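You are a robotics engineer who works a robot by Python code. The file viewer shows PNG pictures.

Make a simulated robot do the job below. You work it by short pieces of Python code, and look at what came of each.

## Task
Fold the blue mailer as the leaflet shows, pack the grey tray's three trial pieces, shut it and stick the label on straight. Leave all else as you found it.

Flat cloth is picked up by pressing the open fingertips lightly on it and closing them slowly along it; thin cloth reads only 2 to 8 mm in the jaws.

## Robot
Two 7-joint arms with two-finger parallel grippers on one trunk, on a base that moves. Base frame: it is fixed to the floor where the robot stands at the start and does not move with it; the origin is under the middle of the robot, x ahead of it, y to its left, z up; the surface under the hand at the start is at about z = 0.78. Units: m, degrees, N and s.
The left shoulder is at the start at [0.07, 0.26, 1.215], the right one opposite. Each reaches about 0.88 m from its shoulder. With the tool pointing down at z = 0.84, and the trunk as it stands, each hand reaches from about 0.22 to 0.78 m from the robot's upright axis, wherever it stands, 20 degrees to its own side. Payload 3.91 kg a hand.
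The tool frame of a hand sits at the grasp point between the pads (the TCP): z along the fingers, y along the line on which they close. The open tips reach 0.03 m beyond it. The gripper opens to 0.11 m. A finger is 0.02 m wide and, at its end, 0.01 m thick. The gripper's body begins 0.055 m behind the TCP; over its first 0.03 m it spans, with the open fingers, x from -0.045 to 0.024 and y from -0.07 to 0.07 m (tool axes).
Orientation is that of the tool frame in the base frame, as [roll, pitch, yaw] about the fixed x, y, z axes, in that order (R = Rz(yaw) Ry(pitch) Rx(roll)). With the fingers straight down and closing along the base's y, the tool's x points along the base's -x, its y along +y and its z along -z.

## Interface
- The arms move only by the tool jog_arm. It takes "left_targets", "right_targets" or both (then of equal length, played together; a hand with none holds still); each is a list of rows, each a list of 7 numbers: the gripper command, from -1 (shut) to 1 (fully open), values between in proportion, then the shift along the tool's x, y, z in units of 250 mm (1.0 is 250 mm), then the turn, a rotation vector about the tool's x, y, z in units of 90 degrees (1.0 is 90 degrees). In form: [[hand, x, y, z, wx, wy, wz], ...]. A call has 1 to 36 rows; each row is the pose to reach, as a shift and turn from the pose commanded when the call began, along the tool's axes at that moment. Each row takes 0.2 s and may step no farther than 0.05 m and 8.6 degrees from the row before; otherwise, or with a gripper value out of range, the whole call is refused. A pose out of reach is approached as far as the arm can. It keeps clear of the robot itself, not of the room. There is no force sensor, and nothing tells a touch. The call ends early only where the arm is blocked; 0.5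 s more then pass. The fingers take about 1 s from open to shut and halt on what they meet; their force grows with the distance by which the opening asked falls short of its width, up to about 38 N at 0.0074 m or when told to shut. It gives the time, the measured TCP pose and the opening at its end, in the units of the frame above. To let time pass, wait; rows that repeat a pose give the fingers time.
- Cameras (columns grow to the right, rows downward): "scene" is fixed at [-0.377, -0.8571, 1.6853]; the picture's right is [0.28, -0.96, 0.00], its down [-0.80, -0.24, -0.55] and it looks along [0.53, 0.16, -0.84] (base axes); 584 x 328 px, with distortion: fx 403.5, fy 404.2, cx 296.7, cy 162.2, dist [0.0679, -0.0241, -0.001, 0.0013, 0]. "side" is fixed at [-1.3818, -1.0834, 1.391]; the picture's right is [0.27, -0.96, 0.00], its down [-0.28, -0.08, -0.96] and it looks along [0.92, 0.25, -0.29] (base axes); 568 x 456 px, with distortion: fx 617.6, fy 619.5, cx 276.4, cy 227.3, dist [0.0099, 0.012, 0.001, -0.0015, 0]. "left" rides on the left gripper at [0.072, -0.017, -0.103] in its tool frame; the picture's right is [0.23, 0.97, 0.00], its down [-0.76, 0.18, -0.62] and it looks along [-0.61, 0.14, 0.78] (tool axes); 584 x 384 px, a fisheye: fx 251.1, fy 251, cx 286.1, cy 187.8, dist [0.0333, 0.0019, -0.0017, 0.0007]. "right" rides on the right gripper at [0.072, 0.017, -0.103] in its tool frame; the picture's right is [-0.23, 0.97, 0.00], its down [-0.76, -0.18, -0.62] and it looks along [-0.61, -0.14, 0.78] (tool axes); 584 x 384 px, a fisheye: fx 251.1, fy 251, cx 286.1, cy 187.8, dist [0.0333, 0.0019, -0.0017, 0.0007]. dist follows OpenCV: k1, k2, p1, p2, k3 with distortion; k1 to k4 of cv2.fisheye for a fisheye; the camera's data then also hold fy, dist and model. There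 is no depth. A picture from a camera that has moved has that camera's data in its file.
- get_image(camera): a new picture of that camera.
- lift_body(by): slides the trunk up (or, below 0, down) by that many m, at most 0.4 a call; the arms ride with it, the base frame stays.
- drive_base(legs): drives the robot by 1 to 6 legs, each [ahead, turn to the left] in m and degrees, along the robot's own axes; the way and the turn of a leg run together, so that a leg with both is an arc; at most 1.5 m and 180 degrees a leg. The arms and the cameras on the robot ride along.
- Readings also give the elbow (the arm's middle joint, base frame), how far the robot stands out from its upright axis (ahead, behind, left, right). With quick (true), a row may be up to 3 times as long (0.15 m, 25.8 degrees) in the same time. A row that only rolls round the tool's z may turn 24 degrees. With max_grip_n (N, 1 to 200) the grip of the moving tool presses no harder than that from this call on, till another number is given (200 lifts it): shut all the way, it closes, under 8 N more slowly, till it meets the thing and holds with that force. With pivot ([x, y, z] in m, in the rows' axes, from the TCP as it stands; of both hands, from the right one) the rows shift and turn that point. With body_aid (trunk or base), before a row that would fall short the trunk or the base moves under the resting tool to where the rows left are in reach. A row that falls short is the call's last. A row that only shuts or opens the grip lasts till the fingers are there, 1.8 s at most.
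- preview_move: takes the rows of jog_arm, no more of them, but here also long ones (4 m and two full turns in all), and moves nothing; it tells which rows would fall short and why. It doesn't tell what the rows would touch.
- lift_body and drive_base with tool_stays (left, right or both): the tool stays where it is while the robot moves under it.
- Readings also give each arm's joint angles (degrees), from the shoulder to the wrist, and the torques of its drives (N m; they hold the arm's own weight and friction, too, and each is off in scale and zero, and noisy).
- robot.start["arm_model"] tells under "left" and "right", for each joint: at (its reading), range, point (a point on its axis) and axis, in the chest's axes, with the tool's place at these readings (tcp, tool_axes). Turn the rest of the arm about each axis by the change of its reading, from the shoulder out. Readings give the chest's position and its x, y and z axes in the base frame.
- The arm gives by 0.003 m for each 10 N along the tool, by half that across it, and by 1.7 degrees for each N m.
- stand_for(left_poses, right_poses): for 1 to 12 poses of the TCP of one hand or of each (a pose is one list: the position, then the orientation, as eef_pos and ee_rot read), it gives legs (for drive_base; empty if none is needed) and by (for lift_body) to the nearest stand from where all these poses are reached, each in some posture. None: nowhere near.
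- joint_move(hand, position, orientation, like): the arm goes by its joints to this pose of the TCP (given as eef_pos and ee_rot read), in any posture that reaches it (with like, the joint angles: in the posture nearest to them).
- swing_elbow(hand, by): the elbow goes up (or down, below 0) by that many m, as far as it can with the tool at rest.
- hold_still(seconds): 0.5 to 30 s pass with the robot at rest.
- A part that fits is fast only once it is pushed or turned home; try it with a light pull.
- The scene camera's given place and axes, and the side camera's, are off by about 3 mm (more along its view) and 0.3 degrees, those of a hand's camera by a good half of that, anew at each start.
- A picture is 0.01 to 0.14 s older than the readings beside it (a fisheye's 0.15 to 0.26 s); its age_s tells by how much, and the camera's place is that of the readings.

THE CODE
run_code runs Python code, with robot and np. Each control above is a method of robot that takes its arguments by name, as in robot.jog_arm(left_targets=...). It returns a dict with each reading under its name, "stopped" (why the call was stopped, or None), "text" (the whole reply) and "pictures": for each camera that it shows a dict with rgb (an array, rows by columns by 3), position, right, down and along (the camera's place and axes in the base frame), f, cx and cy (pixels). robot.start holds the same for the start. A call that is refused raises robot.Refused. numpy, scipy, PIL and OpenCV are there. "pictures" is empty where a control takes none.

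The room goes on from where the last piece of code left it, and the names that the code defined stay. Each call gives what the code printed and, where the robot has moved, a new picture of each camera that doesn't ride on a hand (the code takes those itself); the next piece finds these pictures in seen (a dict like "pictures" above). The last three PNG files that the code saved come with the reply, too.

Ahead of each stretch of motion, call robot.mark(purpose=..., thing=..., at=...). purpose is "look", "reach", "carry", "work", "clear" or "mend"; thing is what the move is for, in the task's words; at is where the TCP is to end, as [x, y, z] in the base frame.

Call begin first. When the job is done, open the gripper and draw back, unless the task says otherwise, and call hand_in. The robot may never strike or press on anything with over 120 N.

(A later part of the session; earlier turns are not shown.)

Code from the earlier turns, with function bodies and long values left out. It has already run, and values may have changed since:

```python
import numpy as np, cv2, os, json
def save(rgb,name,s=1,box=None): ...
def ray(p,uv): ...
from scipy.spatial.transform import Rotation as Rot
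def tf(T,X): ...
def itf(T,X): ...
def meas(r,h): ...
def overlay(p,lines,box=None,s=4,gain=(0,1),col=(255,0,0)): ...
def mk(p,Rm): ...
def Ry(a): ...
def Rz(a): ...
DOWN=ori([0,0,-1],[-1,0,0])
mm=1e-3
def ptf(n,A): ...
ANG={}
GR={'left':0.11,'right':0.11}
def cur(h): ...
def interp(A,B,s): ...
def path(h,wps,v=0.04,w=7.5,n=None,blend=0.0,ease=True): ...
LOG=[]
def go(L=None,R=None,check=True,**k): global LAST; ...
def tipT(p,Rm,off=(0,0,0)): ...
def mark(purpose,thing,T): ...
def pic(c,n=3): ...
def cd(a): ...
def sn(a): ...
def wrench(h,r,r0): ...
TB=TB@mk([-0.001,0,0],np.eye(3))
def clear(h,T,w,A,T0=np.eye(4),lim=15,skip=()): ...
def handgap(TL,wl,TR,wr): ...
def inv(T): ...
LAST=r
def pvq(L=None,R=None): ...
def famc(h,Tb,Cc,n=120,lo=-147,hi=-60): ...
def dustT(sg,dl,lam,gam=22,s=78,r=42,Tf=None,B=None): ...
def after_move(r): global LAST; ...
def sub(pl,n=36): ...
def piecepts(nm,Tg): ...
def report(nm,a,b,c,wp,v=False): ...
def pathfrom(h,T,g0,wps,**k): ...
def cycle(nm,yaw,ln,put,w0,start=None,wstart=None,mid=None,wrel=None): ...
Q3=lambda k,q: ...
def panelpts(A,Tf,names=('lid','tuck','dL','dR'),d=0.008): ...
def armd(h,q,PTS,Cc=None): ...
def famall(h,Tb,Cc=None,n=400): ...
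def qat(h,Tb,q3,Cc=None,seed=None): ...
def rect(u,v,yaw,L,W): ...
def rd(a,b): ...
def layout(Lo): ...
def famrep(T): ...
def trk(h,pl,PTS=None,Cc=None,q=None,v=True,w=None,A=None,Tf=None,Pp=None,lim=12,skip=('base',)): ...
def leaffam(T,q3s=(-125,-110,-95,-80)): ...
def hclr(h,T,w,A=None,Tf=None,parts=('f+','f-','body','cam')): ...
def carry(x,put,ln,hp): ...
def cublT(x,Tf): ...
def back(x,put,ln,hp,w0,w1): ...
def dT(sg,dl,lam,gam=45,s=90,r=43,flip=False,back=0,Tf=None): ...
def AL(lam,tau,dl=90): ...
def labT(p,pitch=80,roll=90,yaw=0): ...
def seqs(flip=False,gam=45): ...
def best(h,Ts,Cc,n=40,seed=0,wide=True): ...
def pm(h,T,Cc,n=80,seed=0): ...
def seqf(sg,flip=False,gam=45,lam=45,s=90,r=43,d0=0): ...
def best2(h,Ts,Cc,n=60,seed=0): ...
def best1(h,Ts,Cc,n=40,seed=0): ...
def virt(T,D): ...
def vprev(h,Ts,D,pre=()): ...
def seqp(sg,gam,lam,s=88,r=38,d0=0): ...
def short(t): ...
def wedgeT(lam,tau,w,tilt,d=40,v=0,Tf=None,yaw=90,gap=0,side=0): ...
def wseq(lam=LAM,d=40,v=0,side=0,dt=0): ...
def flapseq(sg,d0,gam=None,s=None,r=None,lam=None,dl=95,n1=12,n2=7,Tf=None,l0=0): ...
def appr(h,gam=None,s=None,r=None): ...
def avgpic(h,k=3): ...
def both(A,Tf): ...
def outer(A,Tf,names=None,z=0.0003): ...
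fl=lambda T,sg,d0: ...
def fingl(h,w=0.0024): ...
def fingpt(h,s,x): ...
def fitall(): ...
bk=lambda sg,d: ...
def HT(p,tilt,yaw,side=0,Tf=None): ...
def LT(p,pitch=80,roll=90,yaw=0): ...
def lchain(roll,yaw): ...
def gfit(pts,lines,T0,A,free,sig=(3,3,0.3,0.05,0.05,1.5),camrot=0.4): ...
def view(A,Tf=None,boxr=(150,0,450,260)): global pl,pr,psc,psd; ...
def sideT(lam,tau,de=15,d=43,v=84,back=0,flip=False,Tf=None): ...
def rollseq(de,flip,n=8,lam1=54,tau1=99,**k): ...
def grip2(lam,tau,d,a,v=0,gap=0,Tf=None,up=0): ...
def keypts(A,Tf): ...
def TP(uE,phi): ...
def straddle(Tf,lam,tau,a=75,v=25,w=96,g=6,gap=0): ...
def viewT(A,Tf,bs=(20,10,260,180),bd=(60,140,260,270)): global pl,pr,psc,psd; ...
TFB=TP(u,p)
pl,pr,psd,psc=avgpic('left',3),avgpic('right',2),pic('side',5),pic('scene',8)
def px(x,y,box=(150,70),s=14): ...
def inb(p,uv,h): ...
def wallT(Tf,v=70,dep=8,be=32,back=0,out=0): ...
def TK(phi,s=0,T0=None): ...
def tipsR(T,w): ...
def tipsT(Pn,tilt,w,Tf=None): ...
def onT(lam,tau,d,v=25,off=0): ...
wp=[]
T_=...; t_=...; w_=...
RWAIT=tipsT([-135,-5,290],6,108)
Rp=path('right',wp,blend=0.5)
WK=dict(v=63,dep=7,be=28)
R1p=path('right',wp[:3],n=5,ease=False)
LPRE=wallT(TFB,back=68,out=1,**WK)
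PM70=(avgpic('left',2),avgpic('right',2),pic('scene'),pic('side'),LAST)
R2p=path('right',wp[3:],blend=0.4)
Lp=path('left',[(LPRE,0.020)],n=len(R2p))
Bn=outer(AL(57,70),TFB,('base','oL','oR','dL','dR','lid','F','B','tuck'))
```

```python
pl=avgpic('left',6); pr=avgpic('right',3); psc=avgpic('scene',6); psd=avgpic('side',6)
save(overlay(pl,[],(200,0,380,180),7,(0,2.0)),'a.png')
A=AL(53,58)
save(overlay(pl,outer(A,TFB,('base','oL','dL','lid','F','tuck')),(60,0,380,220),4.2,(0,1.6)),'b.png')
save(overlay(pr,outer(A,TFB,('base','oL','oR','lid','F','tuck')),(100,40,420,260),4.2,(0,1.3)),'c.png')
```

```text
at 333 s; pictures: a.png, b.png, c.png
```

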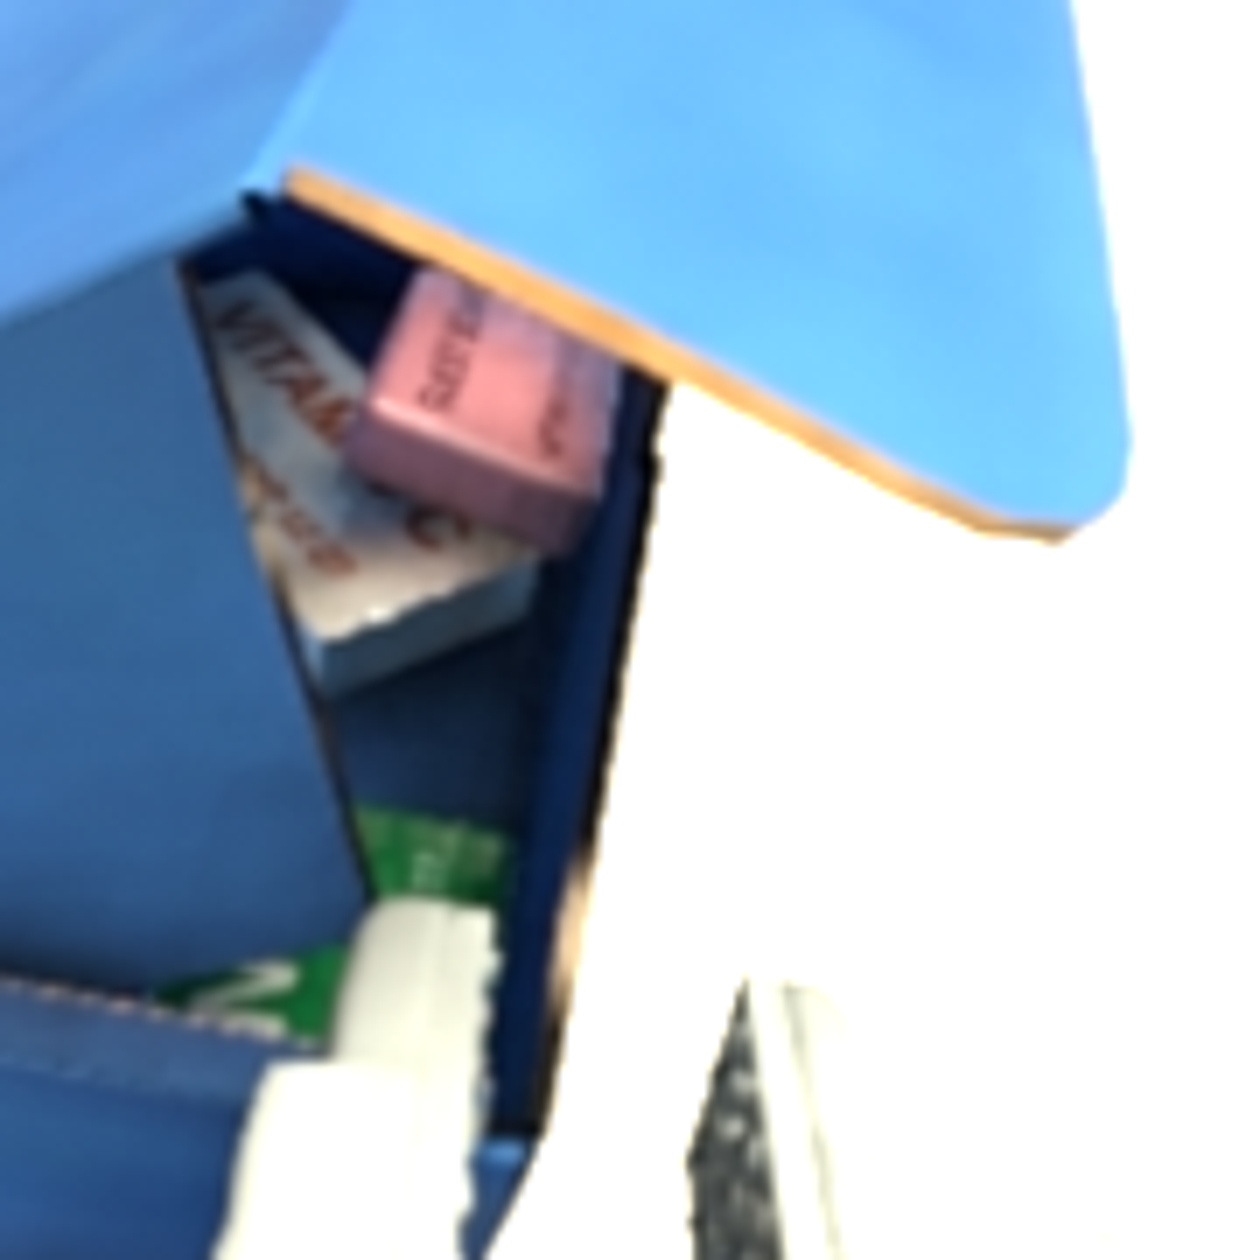

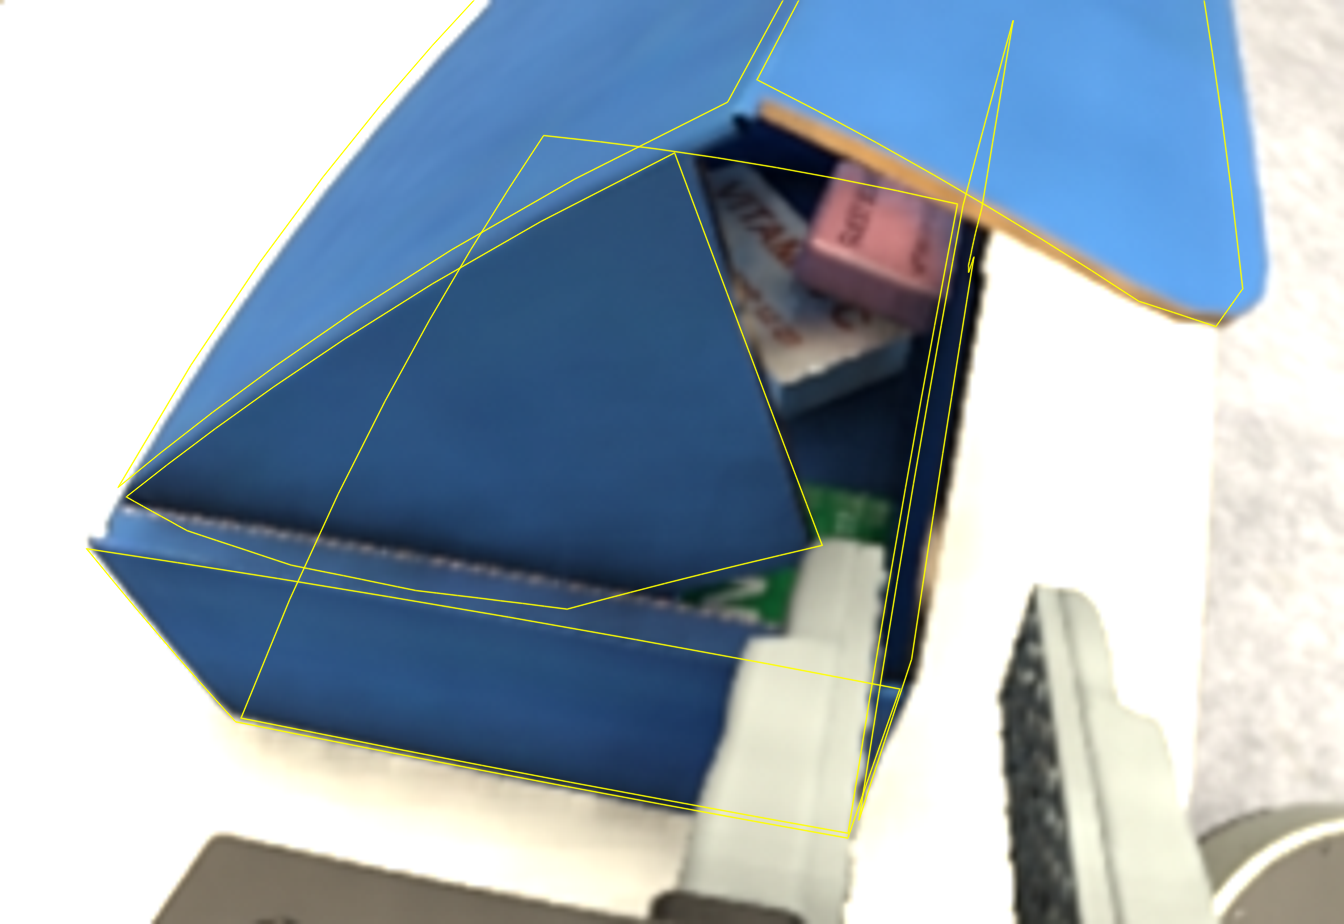

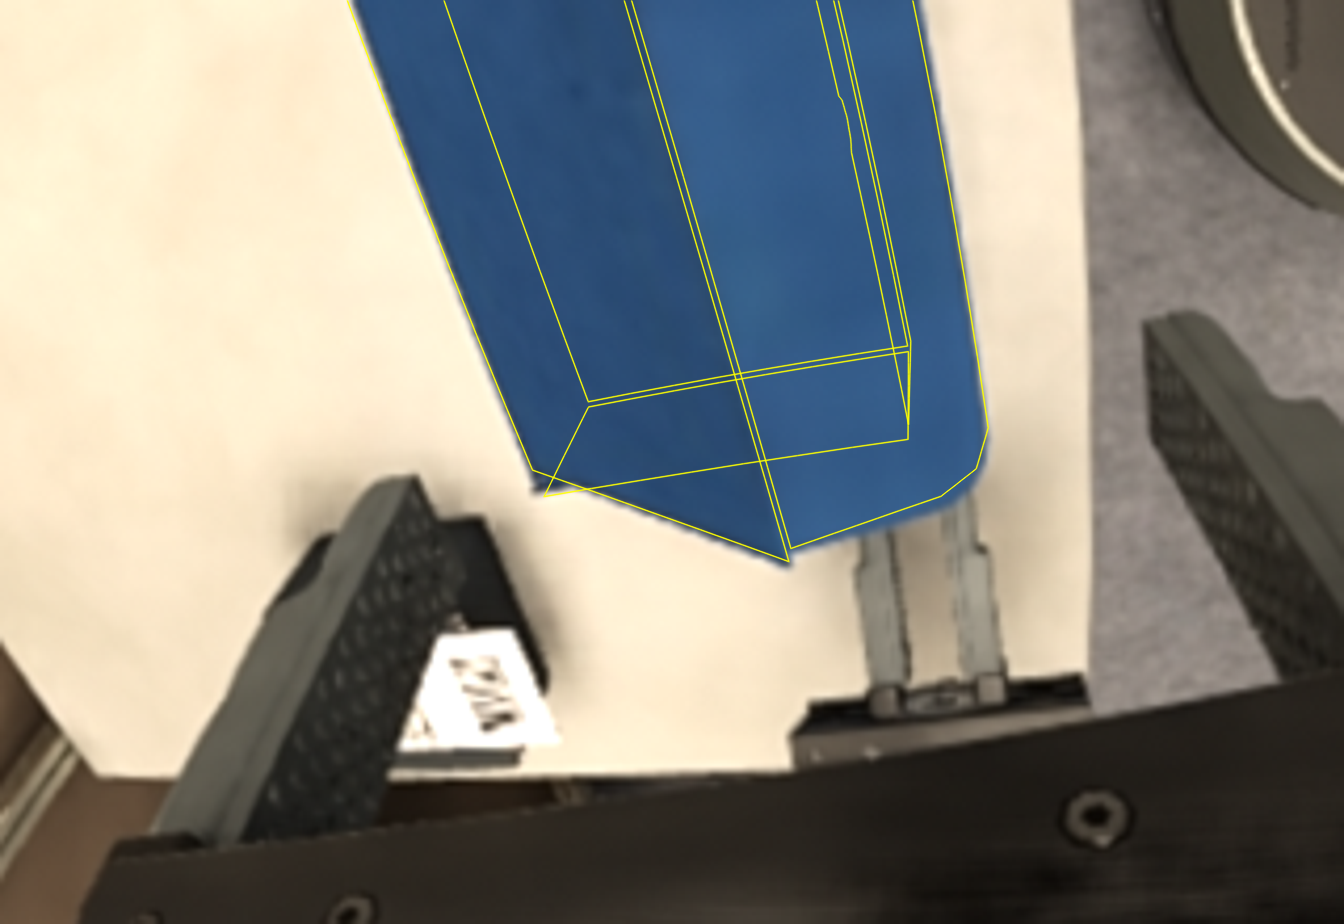

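```python
def pxx(x,y,org,s): return np.array([(x+.5)/s-.5+org[0],(y+.5)/s-.5+org[1]])
def hit(p,uv,ax,val,Tf=None):
    Tw_=TB@(TFB if Tf is None else Tf); o=itf(Tw_,p['position'][None])[0]; d=Tw_[:3,:3].T@ray(p,uv)
    return ((o+d*(val*mm-o[ax])/d[ax])*1e3).round(1)
O_=(200,0)
print('cam',itf(TB@TFB,pl['position'][None])*1e3)
for nm,xy in [('flap corner',(385,925)),('flap edge',(330,745)),('flap top',(180,262))]:
    print(nm,[hit(pl,pxx(*xy,O_,7),1,v) for v in(108,110,112)])
for nm,xy in [('wall out',(668,390)),('wall out',(630,650)),('wall out',(597,840)),('wall out',(545,1130)),('wall in',(607,650)),('wall in',(565,870)),('wall in',(545,980))]:
    print(nm,hit(pl,pxx(*xy,O_,7),2,77.7))
Tm_=inv(TB@TFB)@meas(LAST,'left')
print('inner tip corners',(tf(Tm_,np.array([[.01,-.0098,.03],[.01,-.0193,.03],[.01,-.0238,.002],[.01,.0098,.03]]))*1e3).round(1))
fl=fingl('left',LAST['left_width'])+[(tf(meas(LAST,'left'),np.array([[.01,-.0098-.014,-.03],[.01,-.0098-.014,.002],[.01,-.0098,.002]])),(255,0,0))]
save(overlay(pl,fl,(210,110,350,230),10,(0,1.0)),'a.png')
save(overlay(pl,[],(210,110,350,230),10,(0,1.0)),'b.png')
```

```text
cam [[-63.05570072 206.10317376 228.05675973]]
flap corner [array([-59.5, 108. ,  89. ]), array([-59.6, 110. ,  91.9]), array([-59.7, 112. ,  94.7])]
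flap edge [array([-52.3, 108. , 113.5]), array([-52.6, 110. , 115.8]), array([-52.8, 112. , 118.1])]
flap top [array([-38.5, 108. , 159.2]), array([-39. , 110. , 160.6]), array([-39.5, 112. , 162. ])]
wall out [-80.4  -0.   77.7]
wall out [-80.4  53.1  77.7]
wall out [-79.8  83.2  77.7]
wall out [-78.8 120.4  77.7]
wall in [-77.7  53.9  77.7]
wall in [-76.9  88.2  77.7]
wall in [-76.6 102.9  77.7]
inner tip corners [[-69.6 119.7 111.6]
 [-60.1 119.8 111.6]
 [-55.6 144.5 124.8]
 [-89.2 119.6 111.6]]
at 333 s; pictures: a.png, b.png
```

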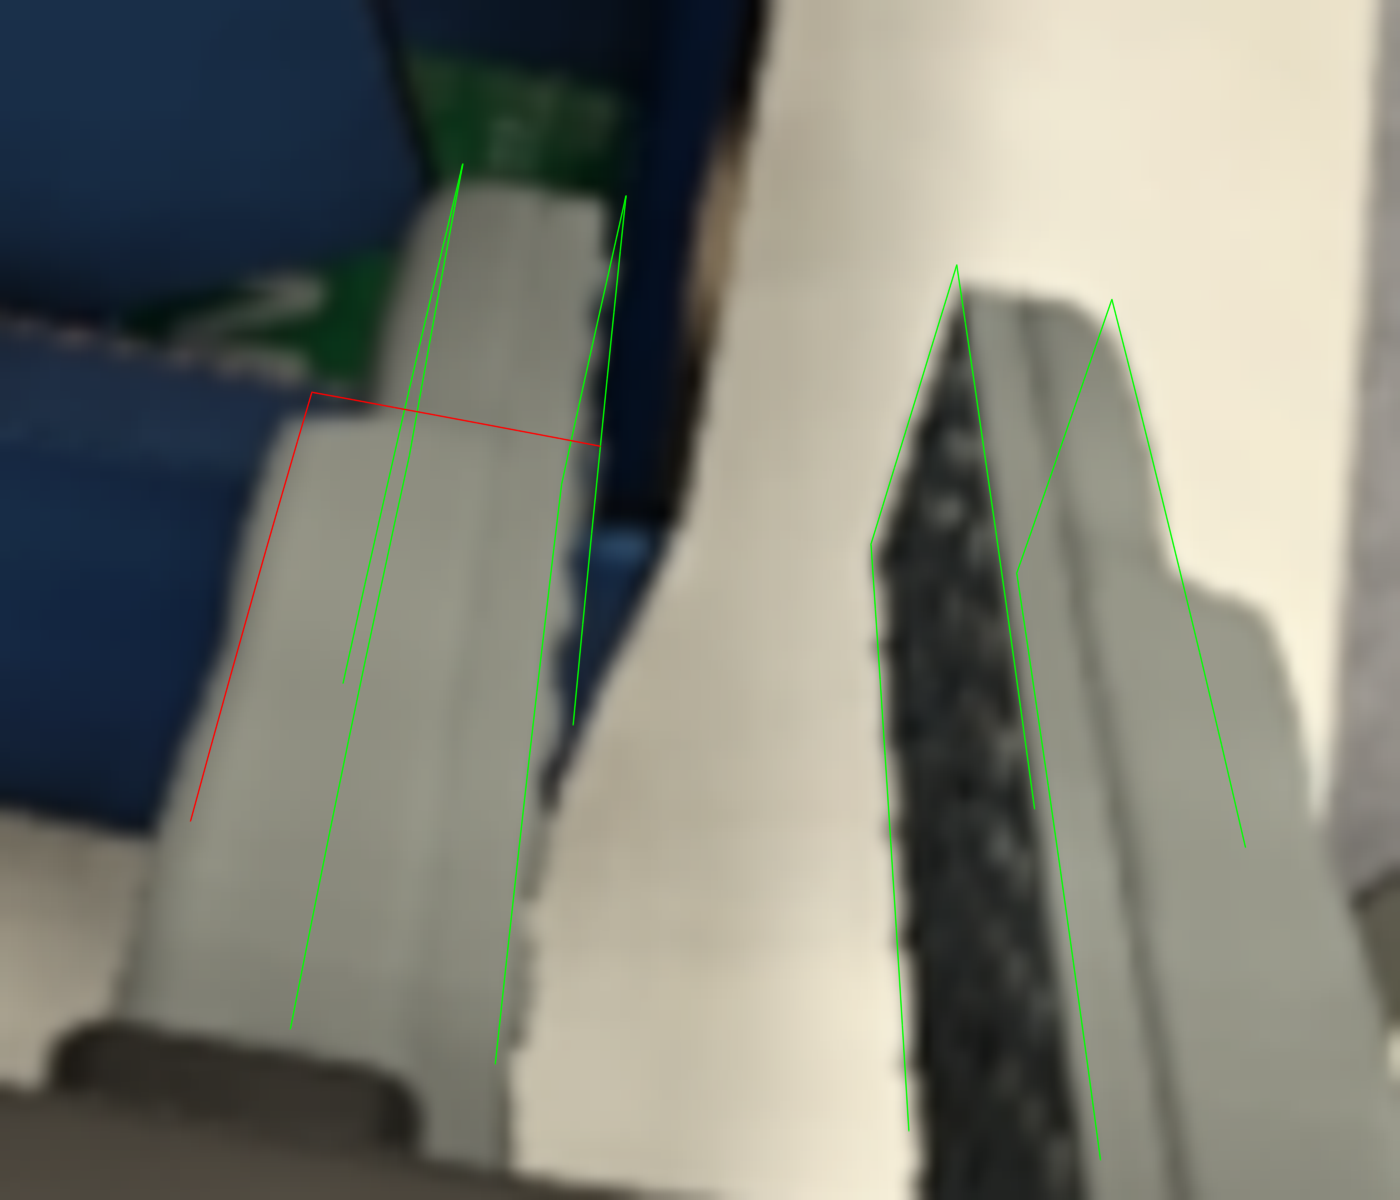

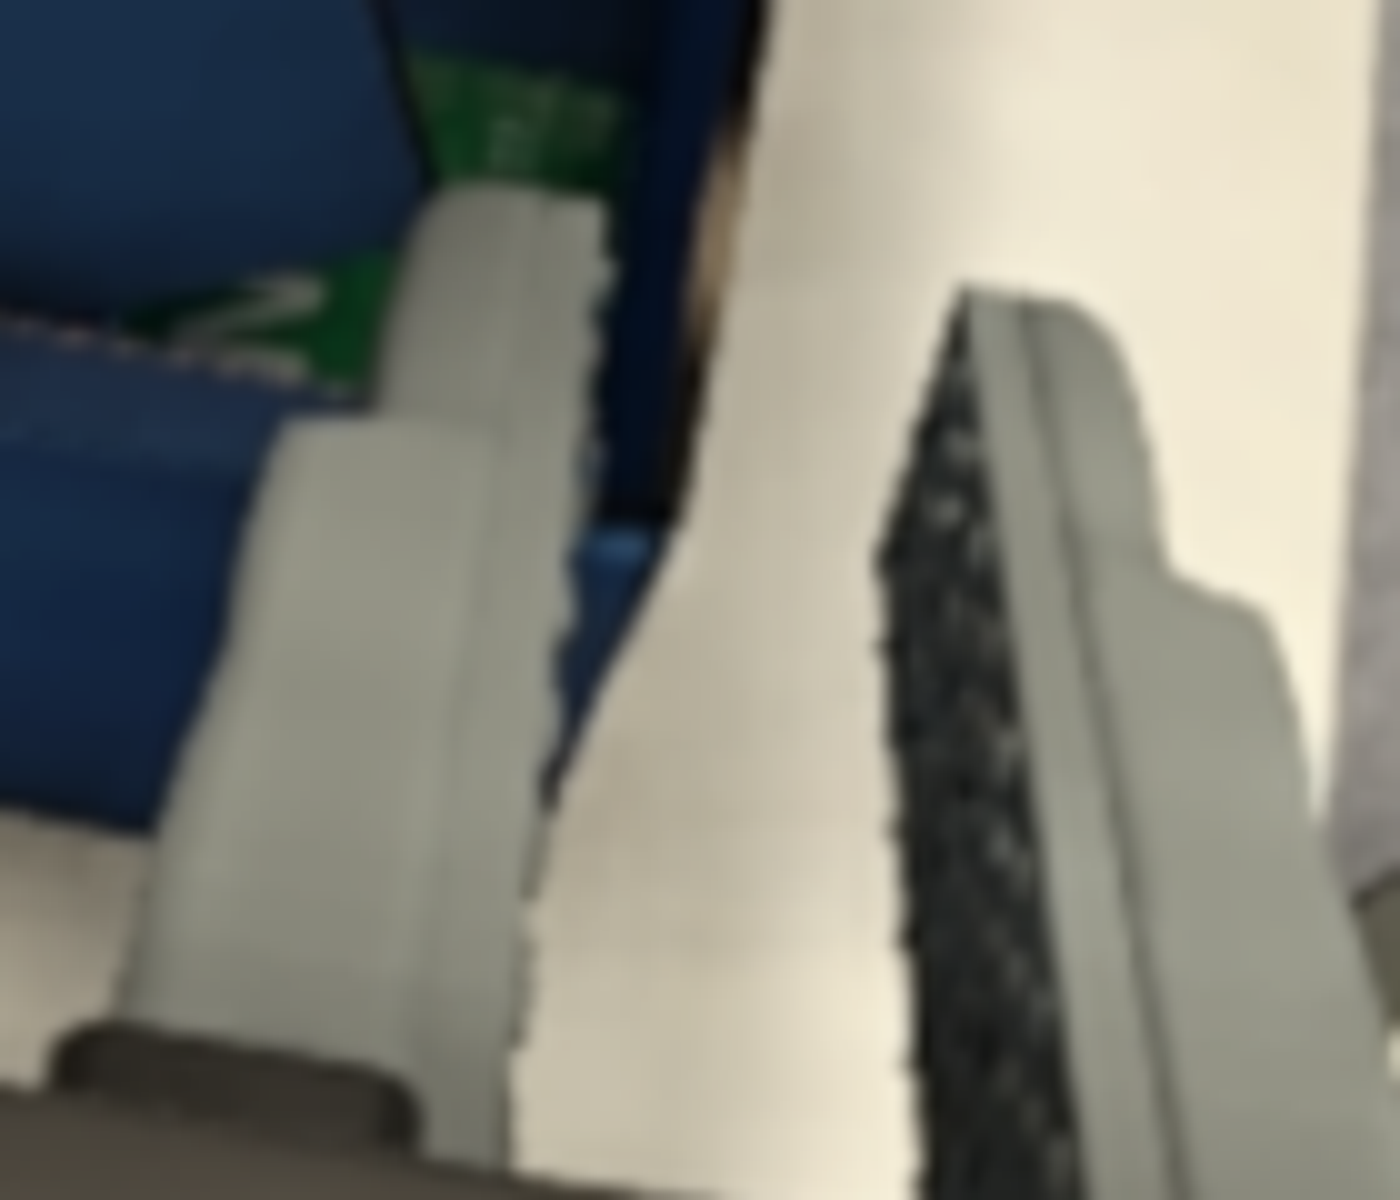

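```python
ANG.update(AL(54.5,56))
T1_=wallT(TFB,back=58,out=3.0,**WK); T2_=wallT(TFB,back=31,out=3.0,**WK)
Lp=path('left',[(T1_,0.010,0.005),(T1_,0.010),(T2_,0.010,0.011)])
for T_,w_ in Lp: print(round(w_*1e3,1),clear('left',T_,w_,ANG,TFB,lim=8))
mark('mend','front wall of the blue mailer',wallT(TFB,back=4,out=4.4,**WK))
r=go(Lp,None)
pl=avgpic('left',4)
save(overlay(pl,[],(210,110,350,230),10,(0,1.5)),'a.png')
save(overlay(pl,outer(ANG,TFB,('base','oL','dL','lid','F','tuck')),(60,0,380,220),4.2,(0,1.6)),'b.png')
Tm_=inv(TB@TFB)@meas(LAST,'left'); w_=LAST['left_width']/2
print('inner tip corners',(tf(Tm_,np.array([[.01,-w_,.03],[-.01,-w_,.03],[.01,-w_-.014,.002],[-.01,-w_-.014,.002],[.01,w_,.03]]))*1e3).round(1))
```

```text
17.8 f-/dL:7.3
13.4 f-/dL:7.2
10.0 f-/sL:7.9 f-/dL:6.2
10.0 f-/F:5.7 f-/sL:6.3 f-/iL:7 f-/dL:5.6
10.0 f+/F:7.6 f-/F:1.1 f-/sL:6.3 f-/iL:6.9 f-/dL:5.5
10.0 f+/F:7.5 f-/F:0.1 f-/sL:6.3 f-/iL:7.1 f-/dL:4.2
preview: every row is in reach
t 334.7 stopped None chest z 1.3915
  left cmd [-80.4 132.4  99.3] err [-1.2  0.6 -0.1] rot [0.2 0.2 0.1] w 0.0091 q [  64.   24. -136.   64.   26.   30. -110.]
  right cmd [-75.8  10.5 325.3] err [0.5 0.6 2.4] rot [-0.1 -0.  -0.2] w 0.1072 q [ 100.    1. -110.   90.  -70.    4.   85.]
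inner tip corners [[-76.8  86.4  93.9]
 [-76.9  95.9  76.3]
 [-62.8 111.1 107.1]
 [-62.9 120.6  89.5]
 [-85.9  86.4  93.9]]
at 335 s; pictures: scene, side, a.png, b.png
```

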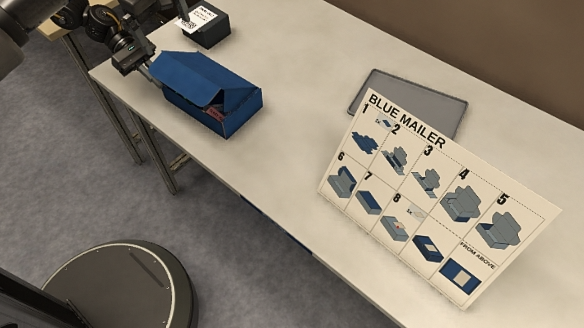

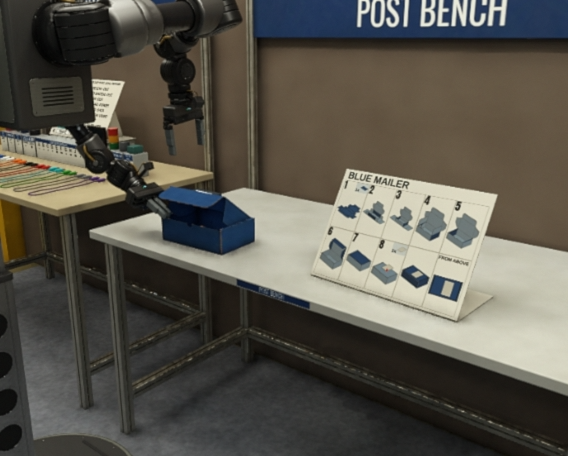

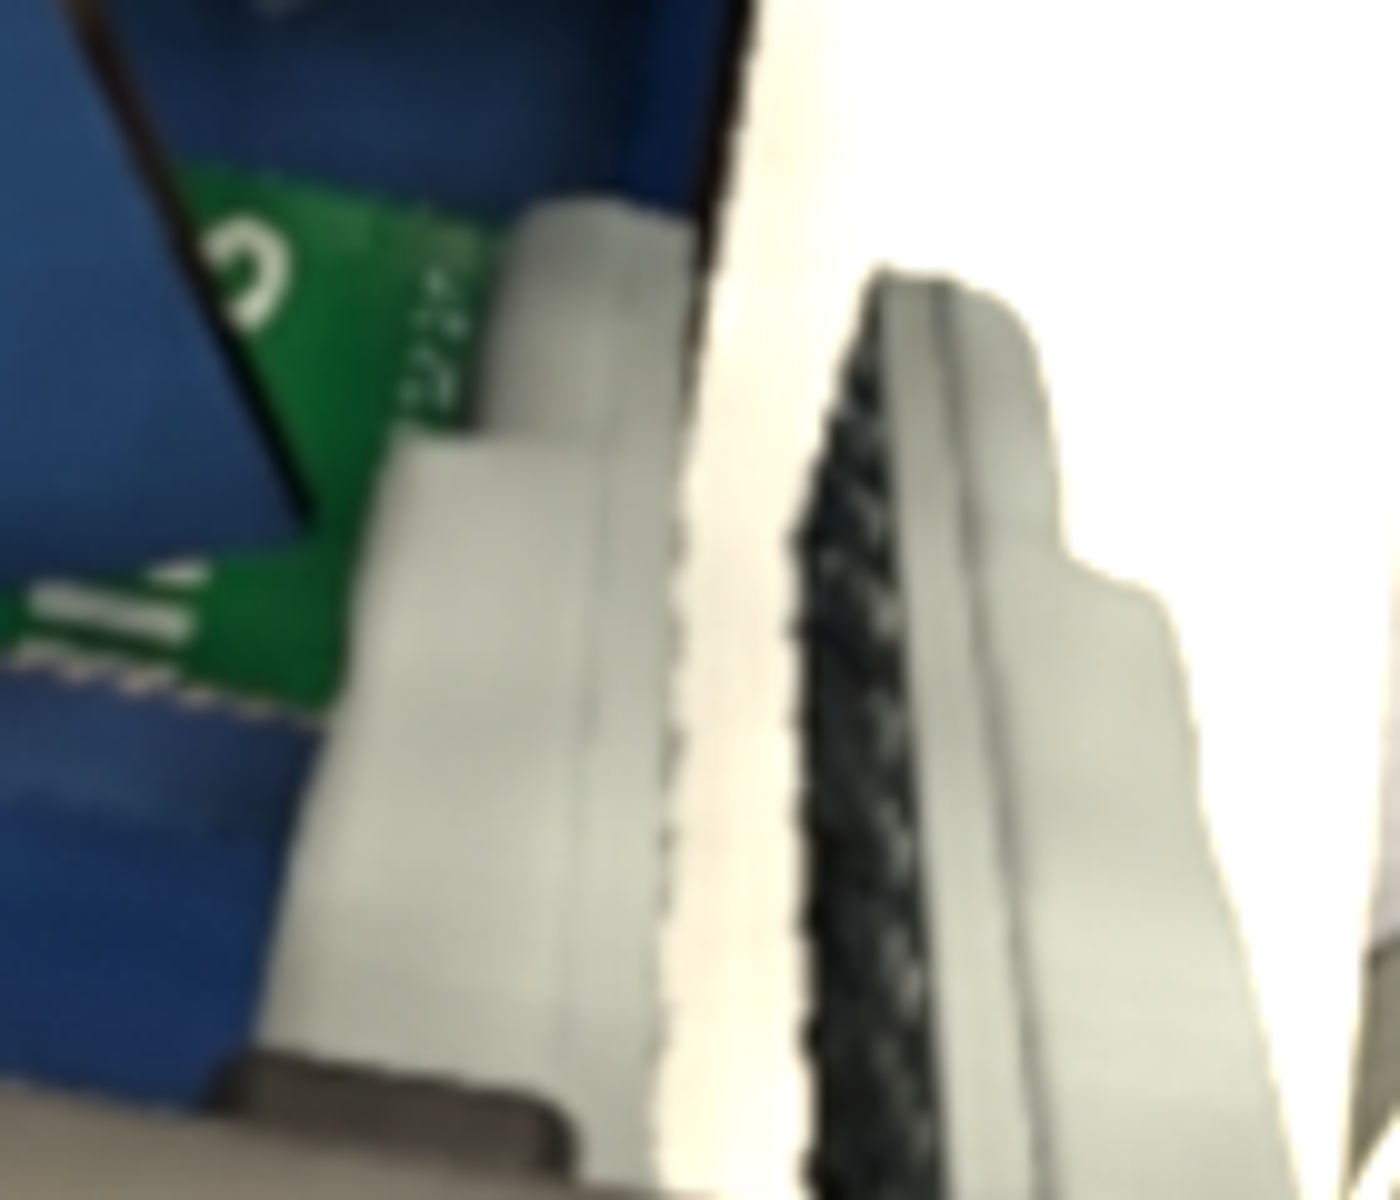

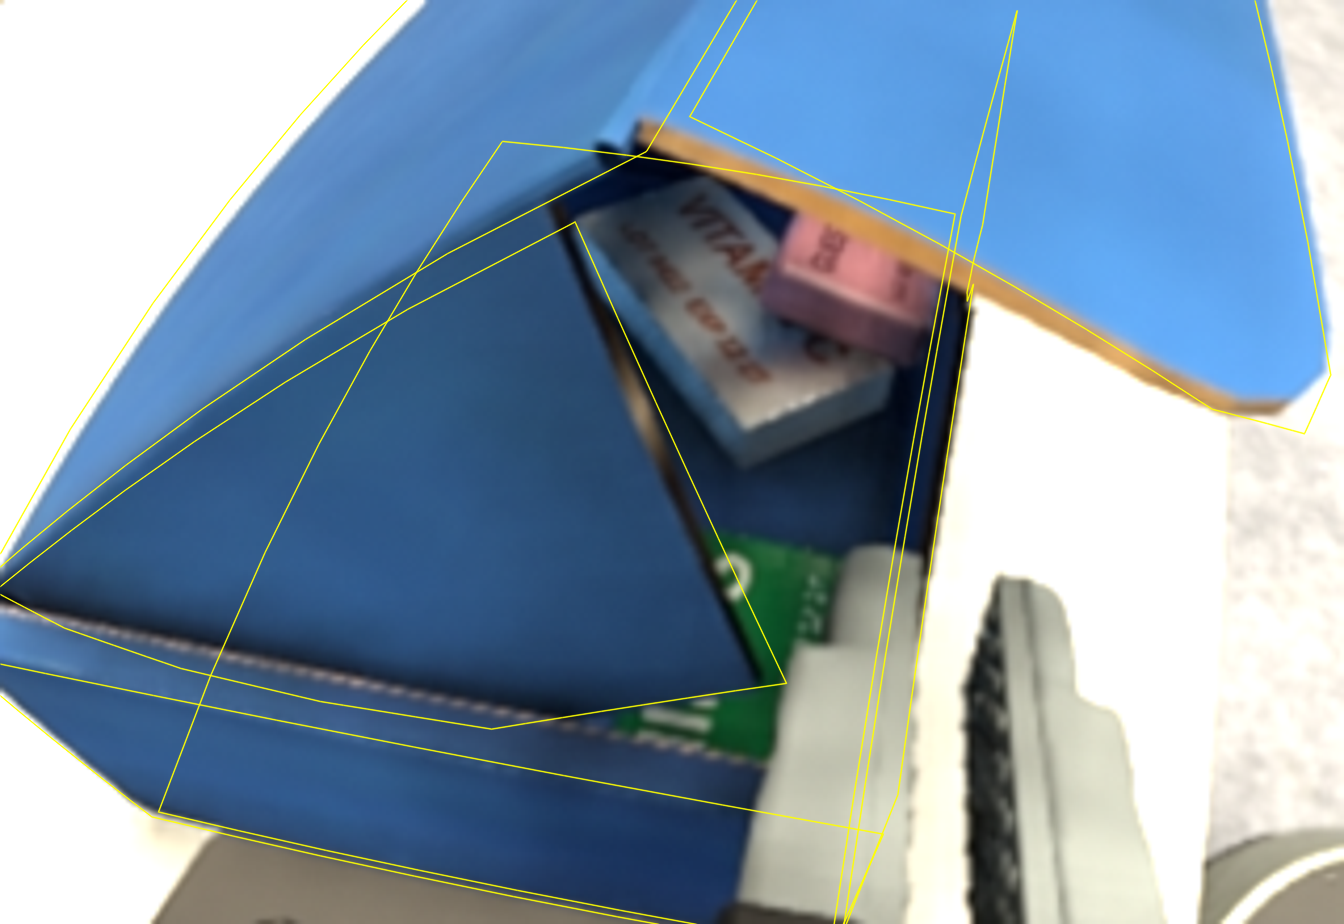

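```python
print(wrench('left',LAST,LOG[-2][0]))
r0=LAST
TA_=wallT(TFB,back=33,out=1.4,v=63,dep=6,be=28); TB_=wallT(TFB,back=20,out=1.5,**WK)
Lp=[(TA_,0.010),(TA_,0.010),(interp(TA_,TB_,.5),0.010),(TB_,0.010)]
r=go(Lp,None)
print(wrench('left',r,r0))
pl0=pl; pl=avgpic('left',4)
save(overlay(pl,[],(210,110,350,230),10,(0,1.5)),'a.png')
save(overlay(pl,outer(ANG,TFB,('base','oL','dL','lid','F','tuck')),(60,0,380,220),4.2,(0,1.6)),'b.png')
Tm_=inv(TB@TFB)@meas(LAST,'left'); w_=LAST['left_width']/2
print('inner tip corners',(tf(Tm_,np.array([[.01,-w_,.03],[-.01,-w_,.03],[.01,-w_-.014,.002],[-.01,-w_-.014,.002],[.01,w_,.03]]))*1e3).round(1))
```

```text
(array([ 1.2, -0.1, -1. ]), array([-0.25,  0.17, -0.2 ]))
preview: every row is in reach
t 336.0 stopped None chest z 1.3917
  left cmd [-78.2 122.9  94.1] err [0.4 0.8 0.6] rot [0.2 0.2 0.1] w 0.0091 q [  62.   23. -130.   63.   20.   31. -114.]
  right cmd [-75.8  10.5 325.3] err [0.4 0.5 2.5] rot [-0.2 -0.1 -0.2] w 0.1072 q [ 100.    1. -110.   90.  -70.    4.   85.]
(array([-3.7, -0.8,  4.8]), array([ 1.12, -0.24,  0.42]))
inner tip corners [[-73.8  76.8  89.4]
 [-73.8  86.2  71.8]
 [-59.8 101.5 102.6]
 [-59.9 111.   84.9]
 [-82.9  76.8  89.4]]
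at 336 s; pictures: scene, side, a.png, b.png
```

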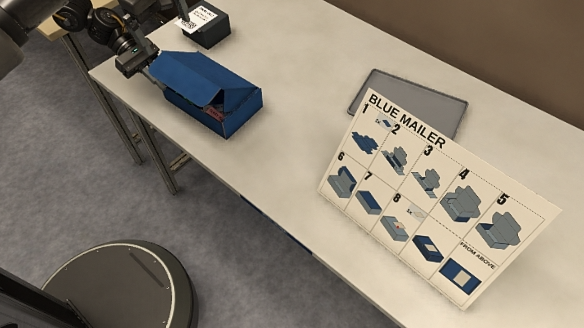

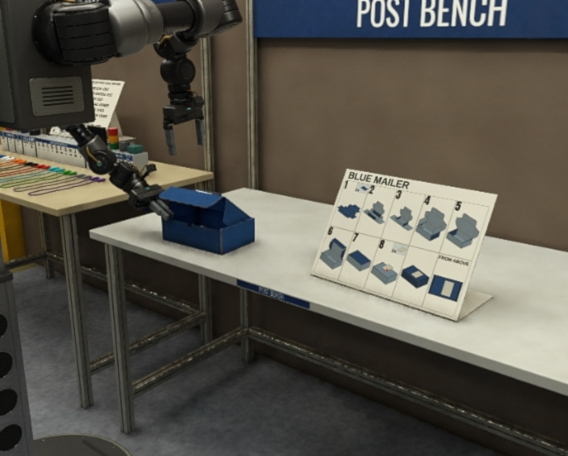

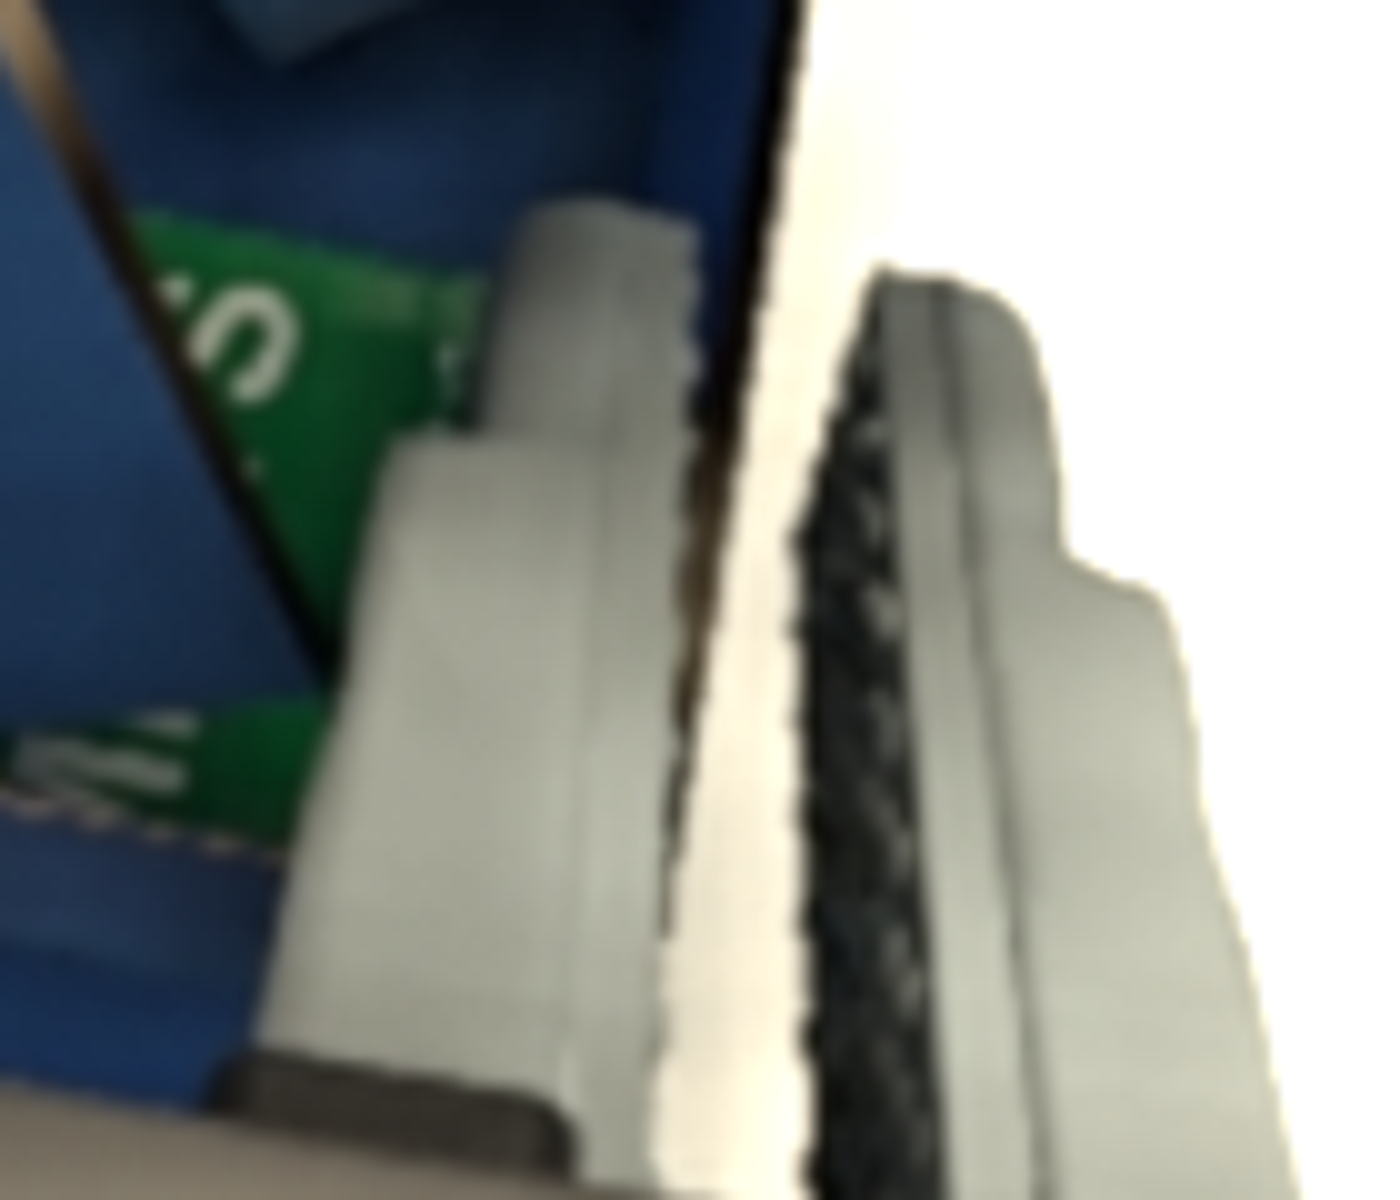

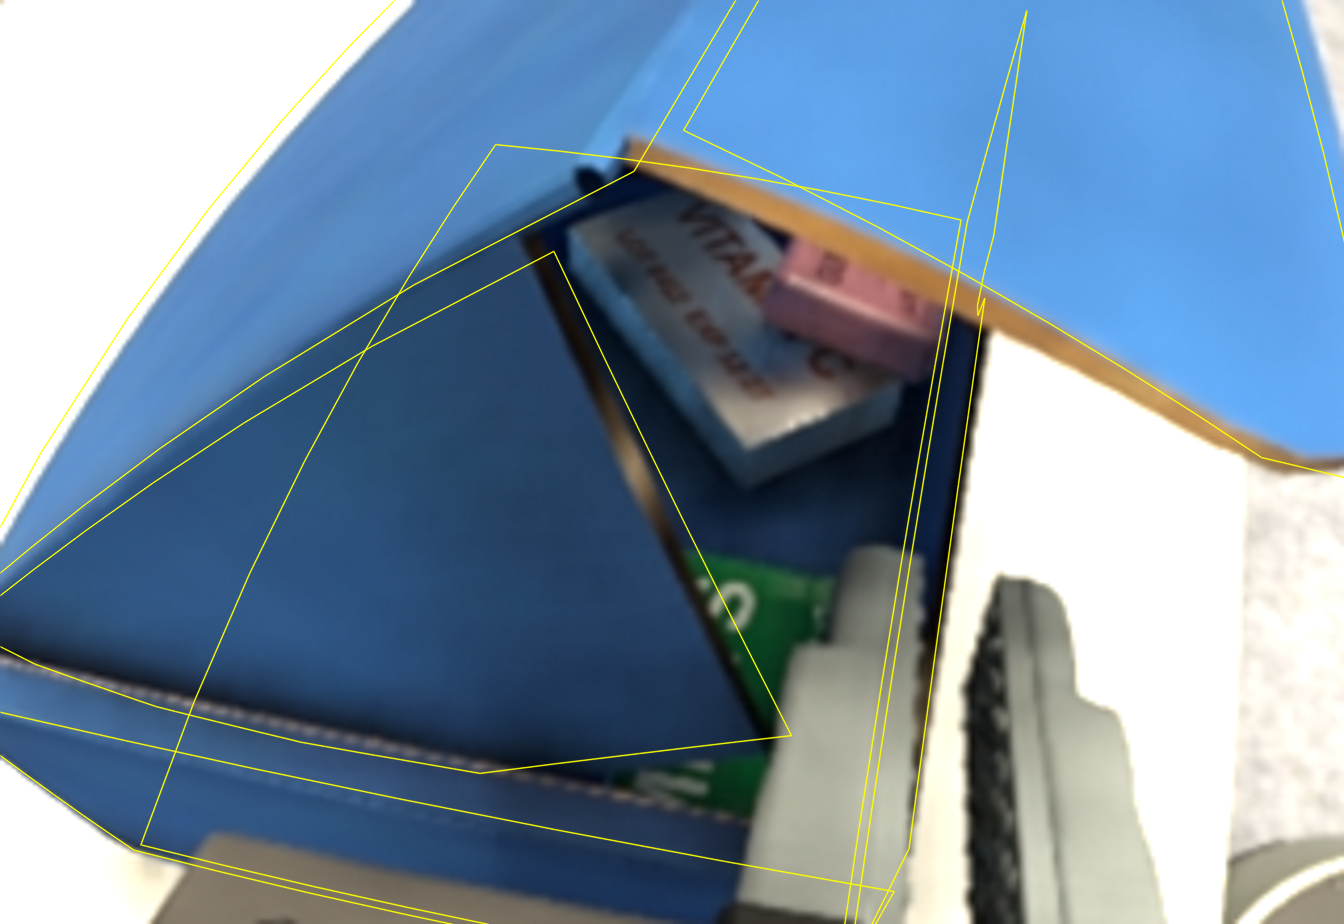

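```python
WK2=dict(v=63,dep=8.5,be=28,back=7)
TC_=wallT(TFB,out=2.5,**WK2)
print(clear('left',TC_,0.003,ANG,TFB,lim=12,skip=('F',)))
TF5=TFB@mk([-0.002,0,0],np.eye(3))      # the box once the jaws have centred its wall
SL=lambda p:58*min(p/26,1)**0.8
def tiltT(p,s=None): return wallT(TK(p,SL(p) if s is None else s,TF5),out=0.5,**WK2)
Lp=[(interp(cur('left'),TC_,.5),0.010),(TC_,0.010),(TC_,0.010),(TC_,0.0),(TC_,0.0)]
mark('mend','front wall of the blue mailer',TC_)
r=go(Lp,None); r0=r
print(r['left_width'])
assert 0.001<r['left_width']<0.004
Lp=[(tiltT(p),0.0) for p in (1,3.5,7,11,15,19,23,27,30.5,33)]
mark('mend','three trial pieces in the mailer',Lp[-1][0])
r=go(Lp,None); print(wrench('left',r,r0))
TFc=TK(33,SL(33),TF5)
viewT(ANG,TFc)
save(overlay(pl,[],(60,0,380,220),4.2,(0,1.8)),'c.png')
```

```text
f+/eFL:11.2 f+/oL:10.5 f+/sL:9.7 f+/iL:10.1 f-/eFL:9.9 f-/oL:9.3 f-/sL:5 f-/iL:5.8 f-/dL:4
preview: every row is in reach
t 337.6 stopped None chest z 1.3908
  left cmd [-78.3 111.3  86.5] err [0.2 1.2 0. ] rot [ 0.2 -0.   0.3] w 0.0025 q [  60.   22. -127.   62.   17.   31. -116.]
  right cmd [-75.8  10.5 325.3] err [0.5 0.4 2.4] rot [-0.2 -0.1 -0.2] w 0.1072 q [ 100.    1. -110.   90.  -70.    4.   85.]
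0.0025
preview: every row is in reach
t 340.1 stopped None chest z 1.3909
  left cmd [-64.3 112.4 157.4] err [0.7 0.2 1.3] rot [ 0.2  0.2 -0.1] w 0.0025 q [  66.   22. -120.   58.    3.   52.  -89.]
  right cmd [-75.8  10.5 325.3] err [ 0.1 -0.   2.6] rot [-0.2 -0.1 -0.2] w 0.1072 q [ 100.    1. -110.   90.  -70.    4.   85.]
(array([2. , 0.6, 2.5]), array([ 0.6 ,  0.15, -0.56]))
at 340 s; pictures: scene, side, a.png, b.png, c.png
```

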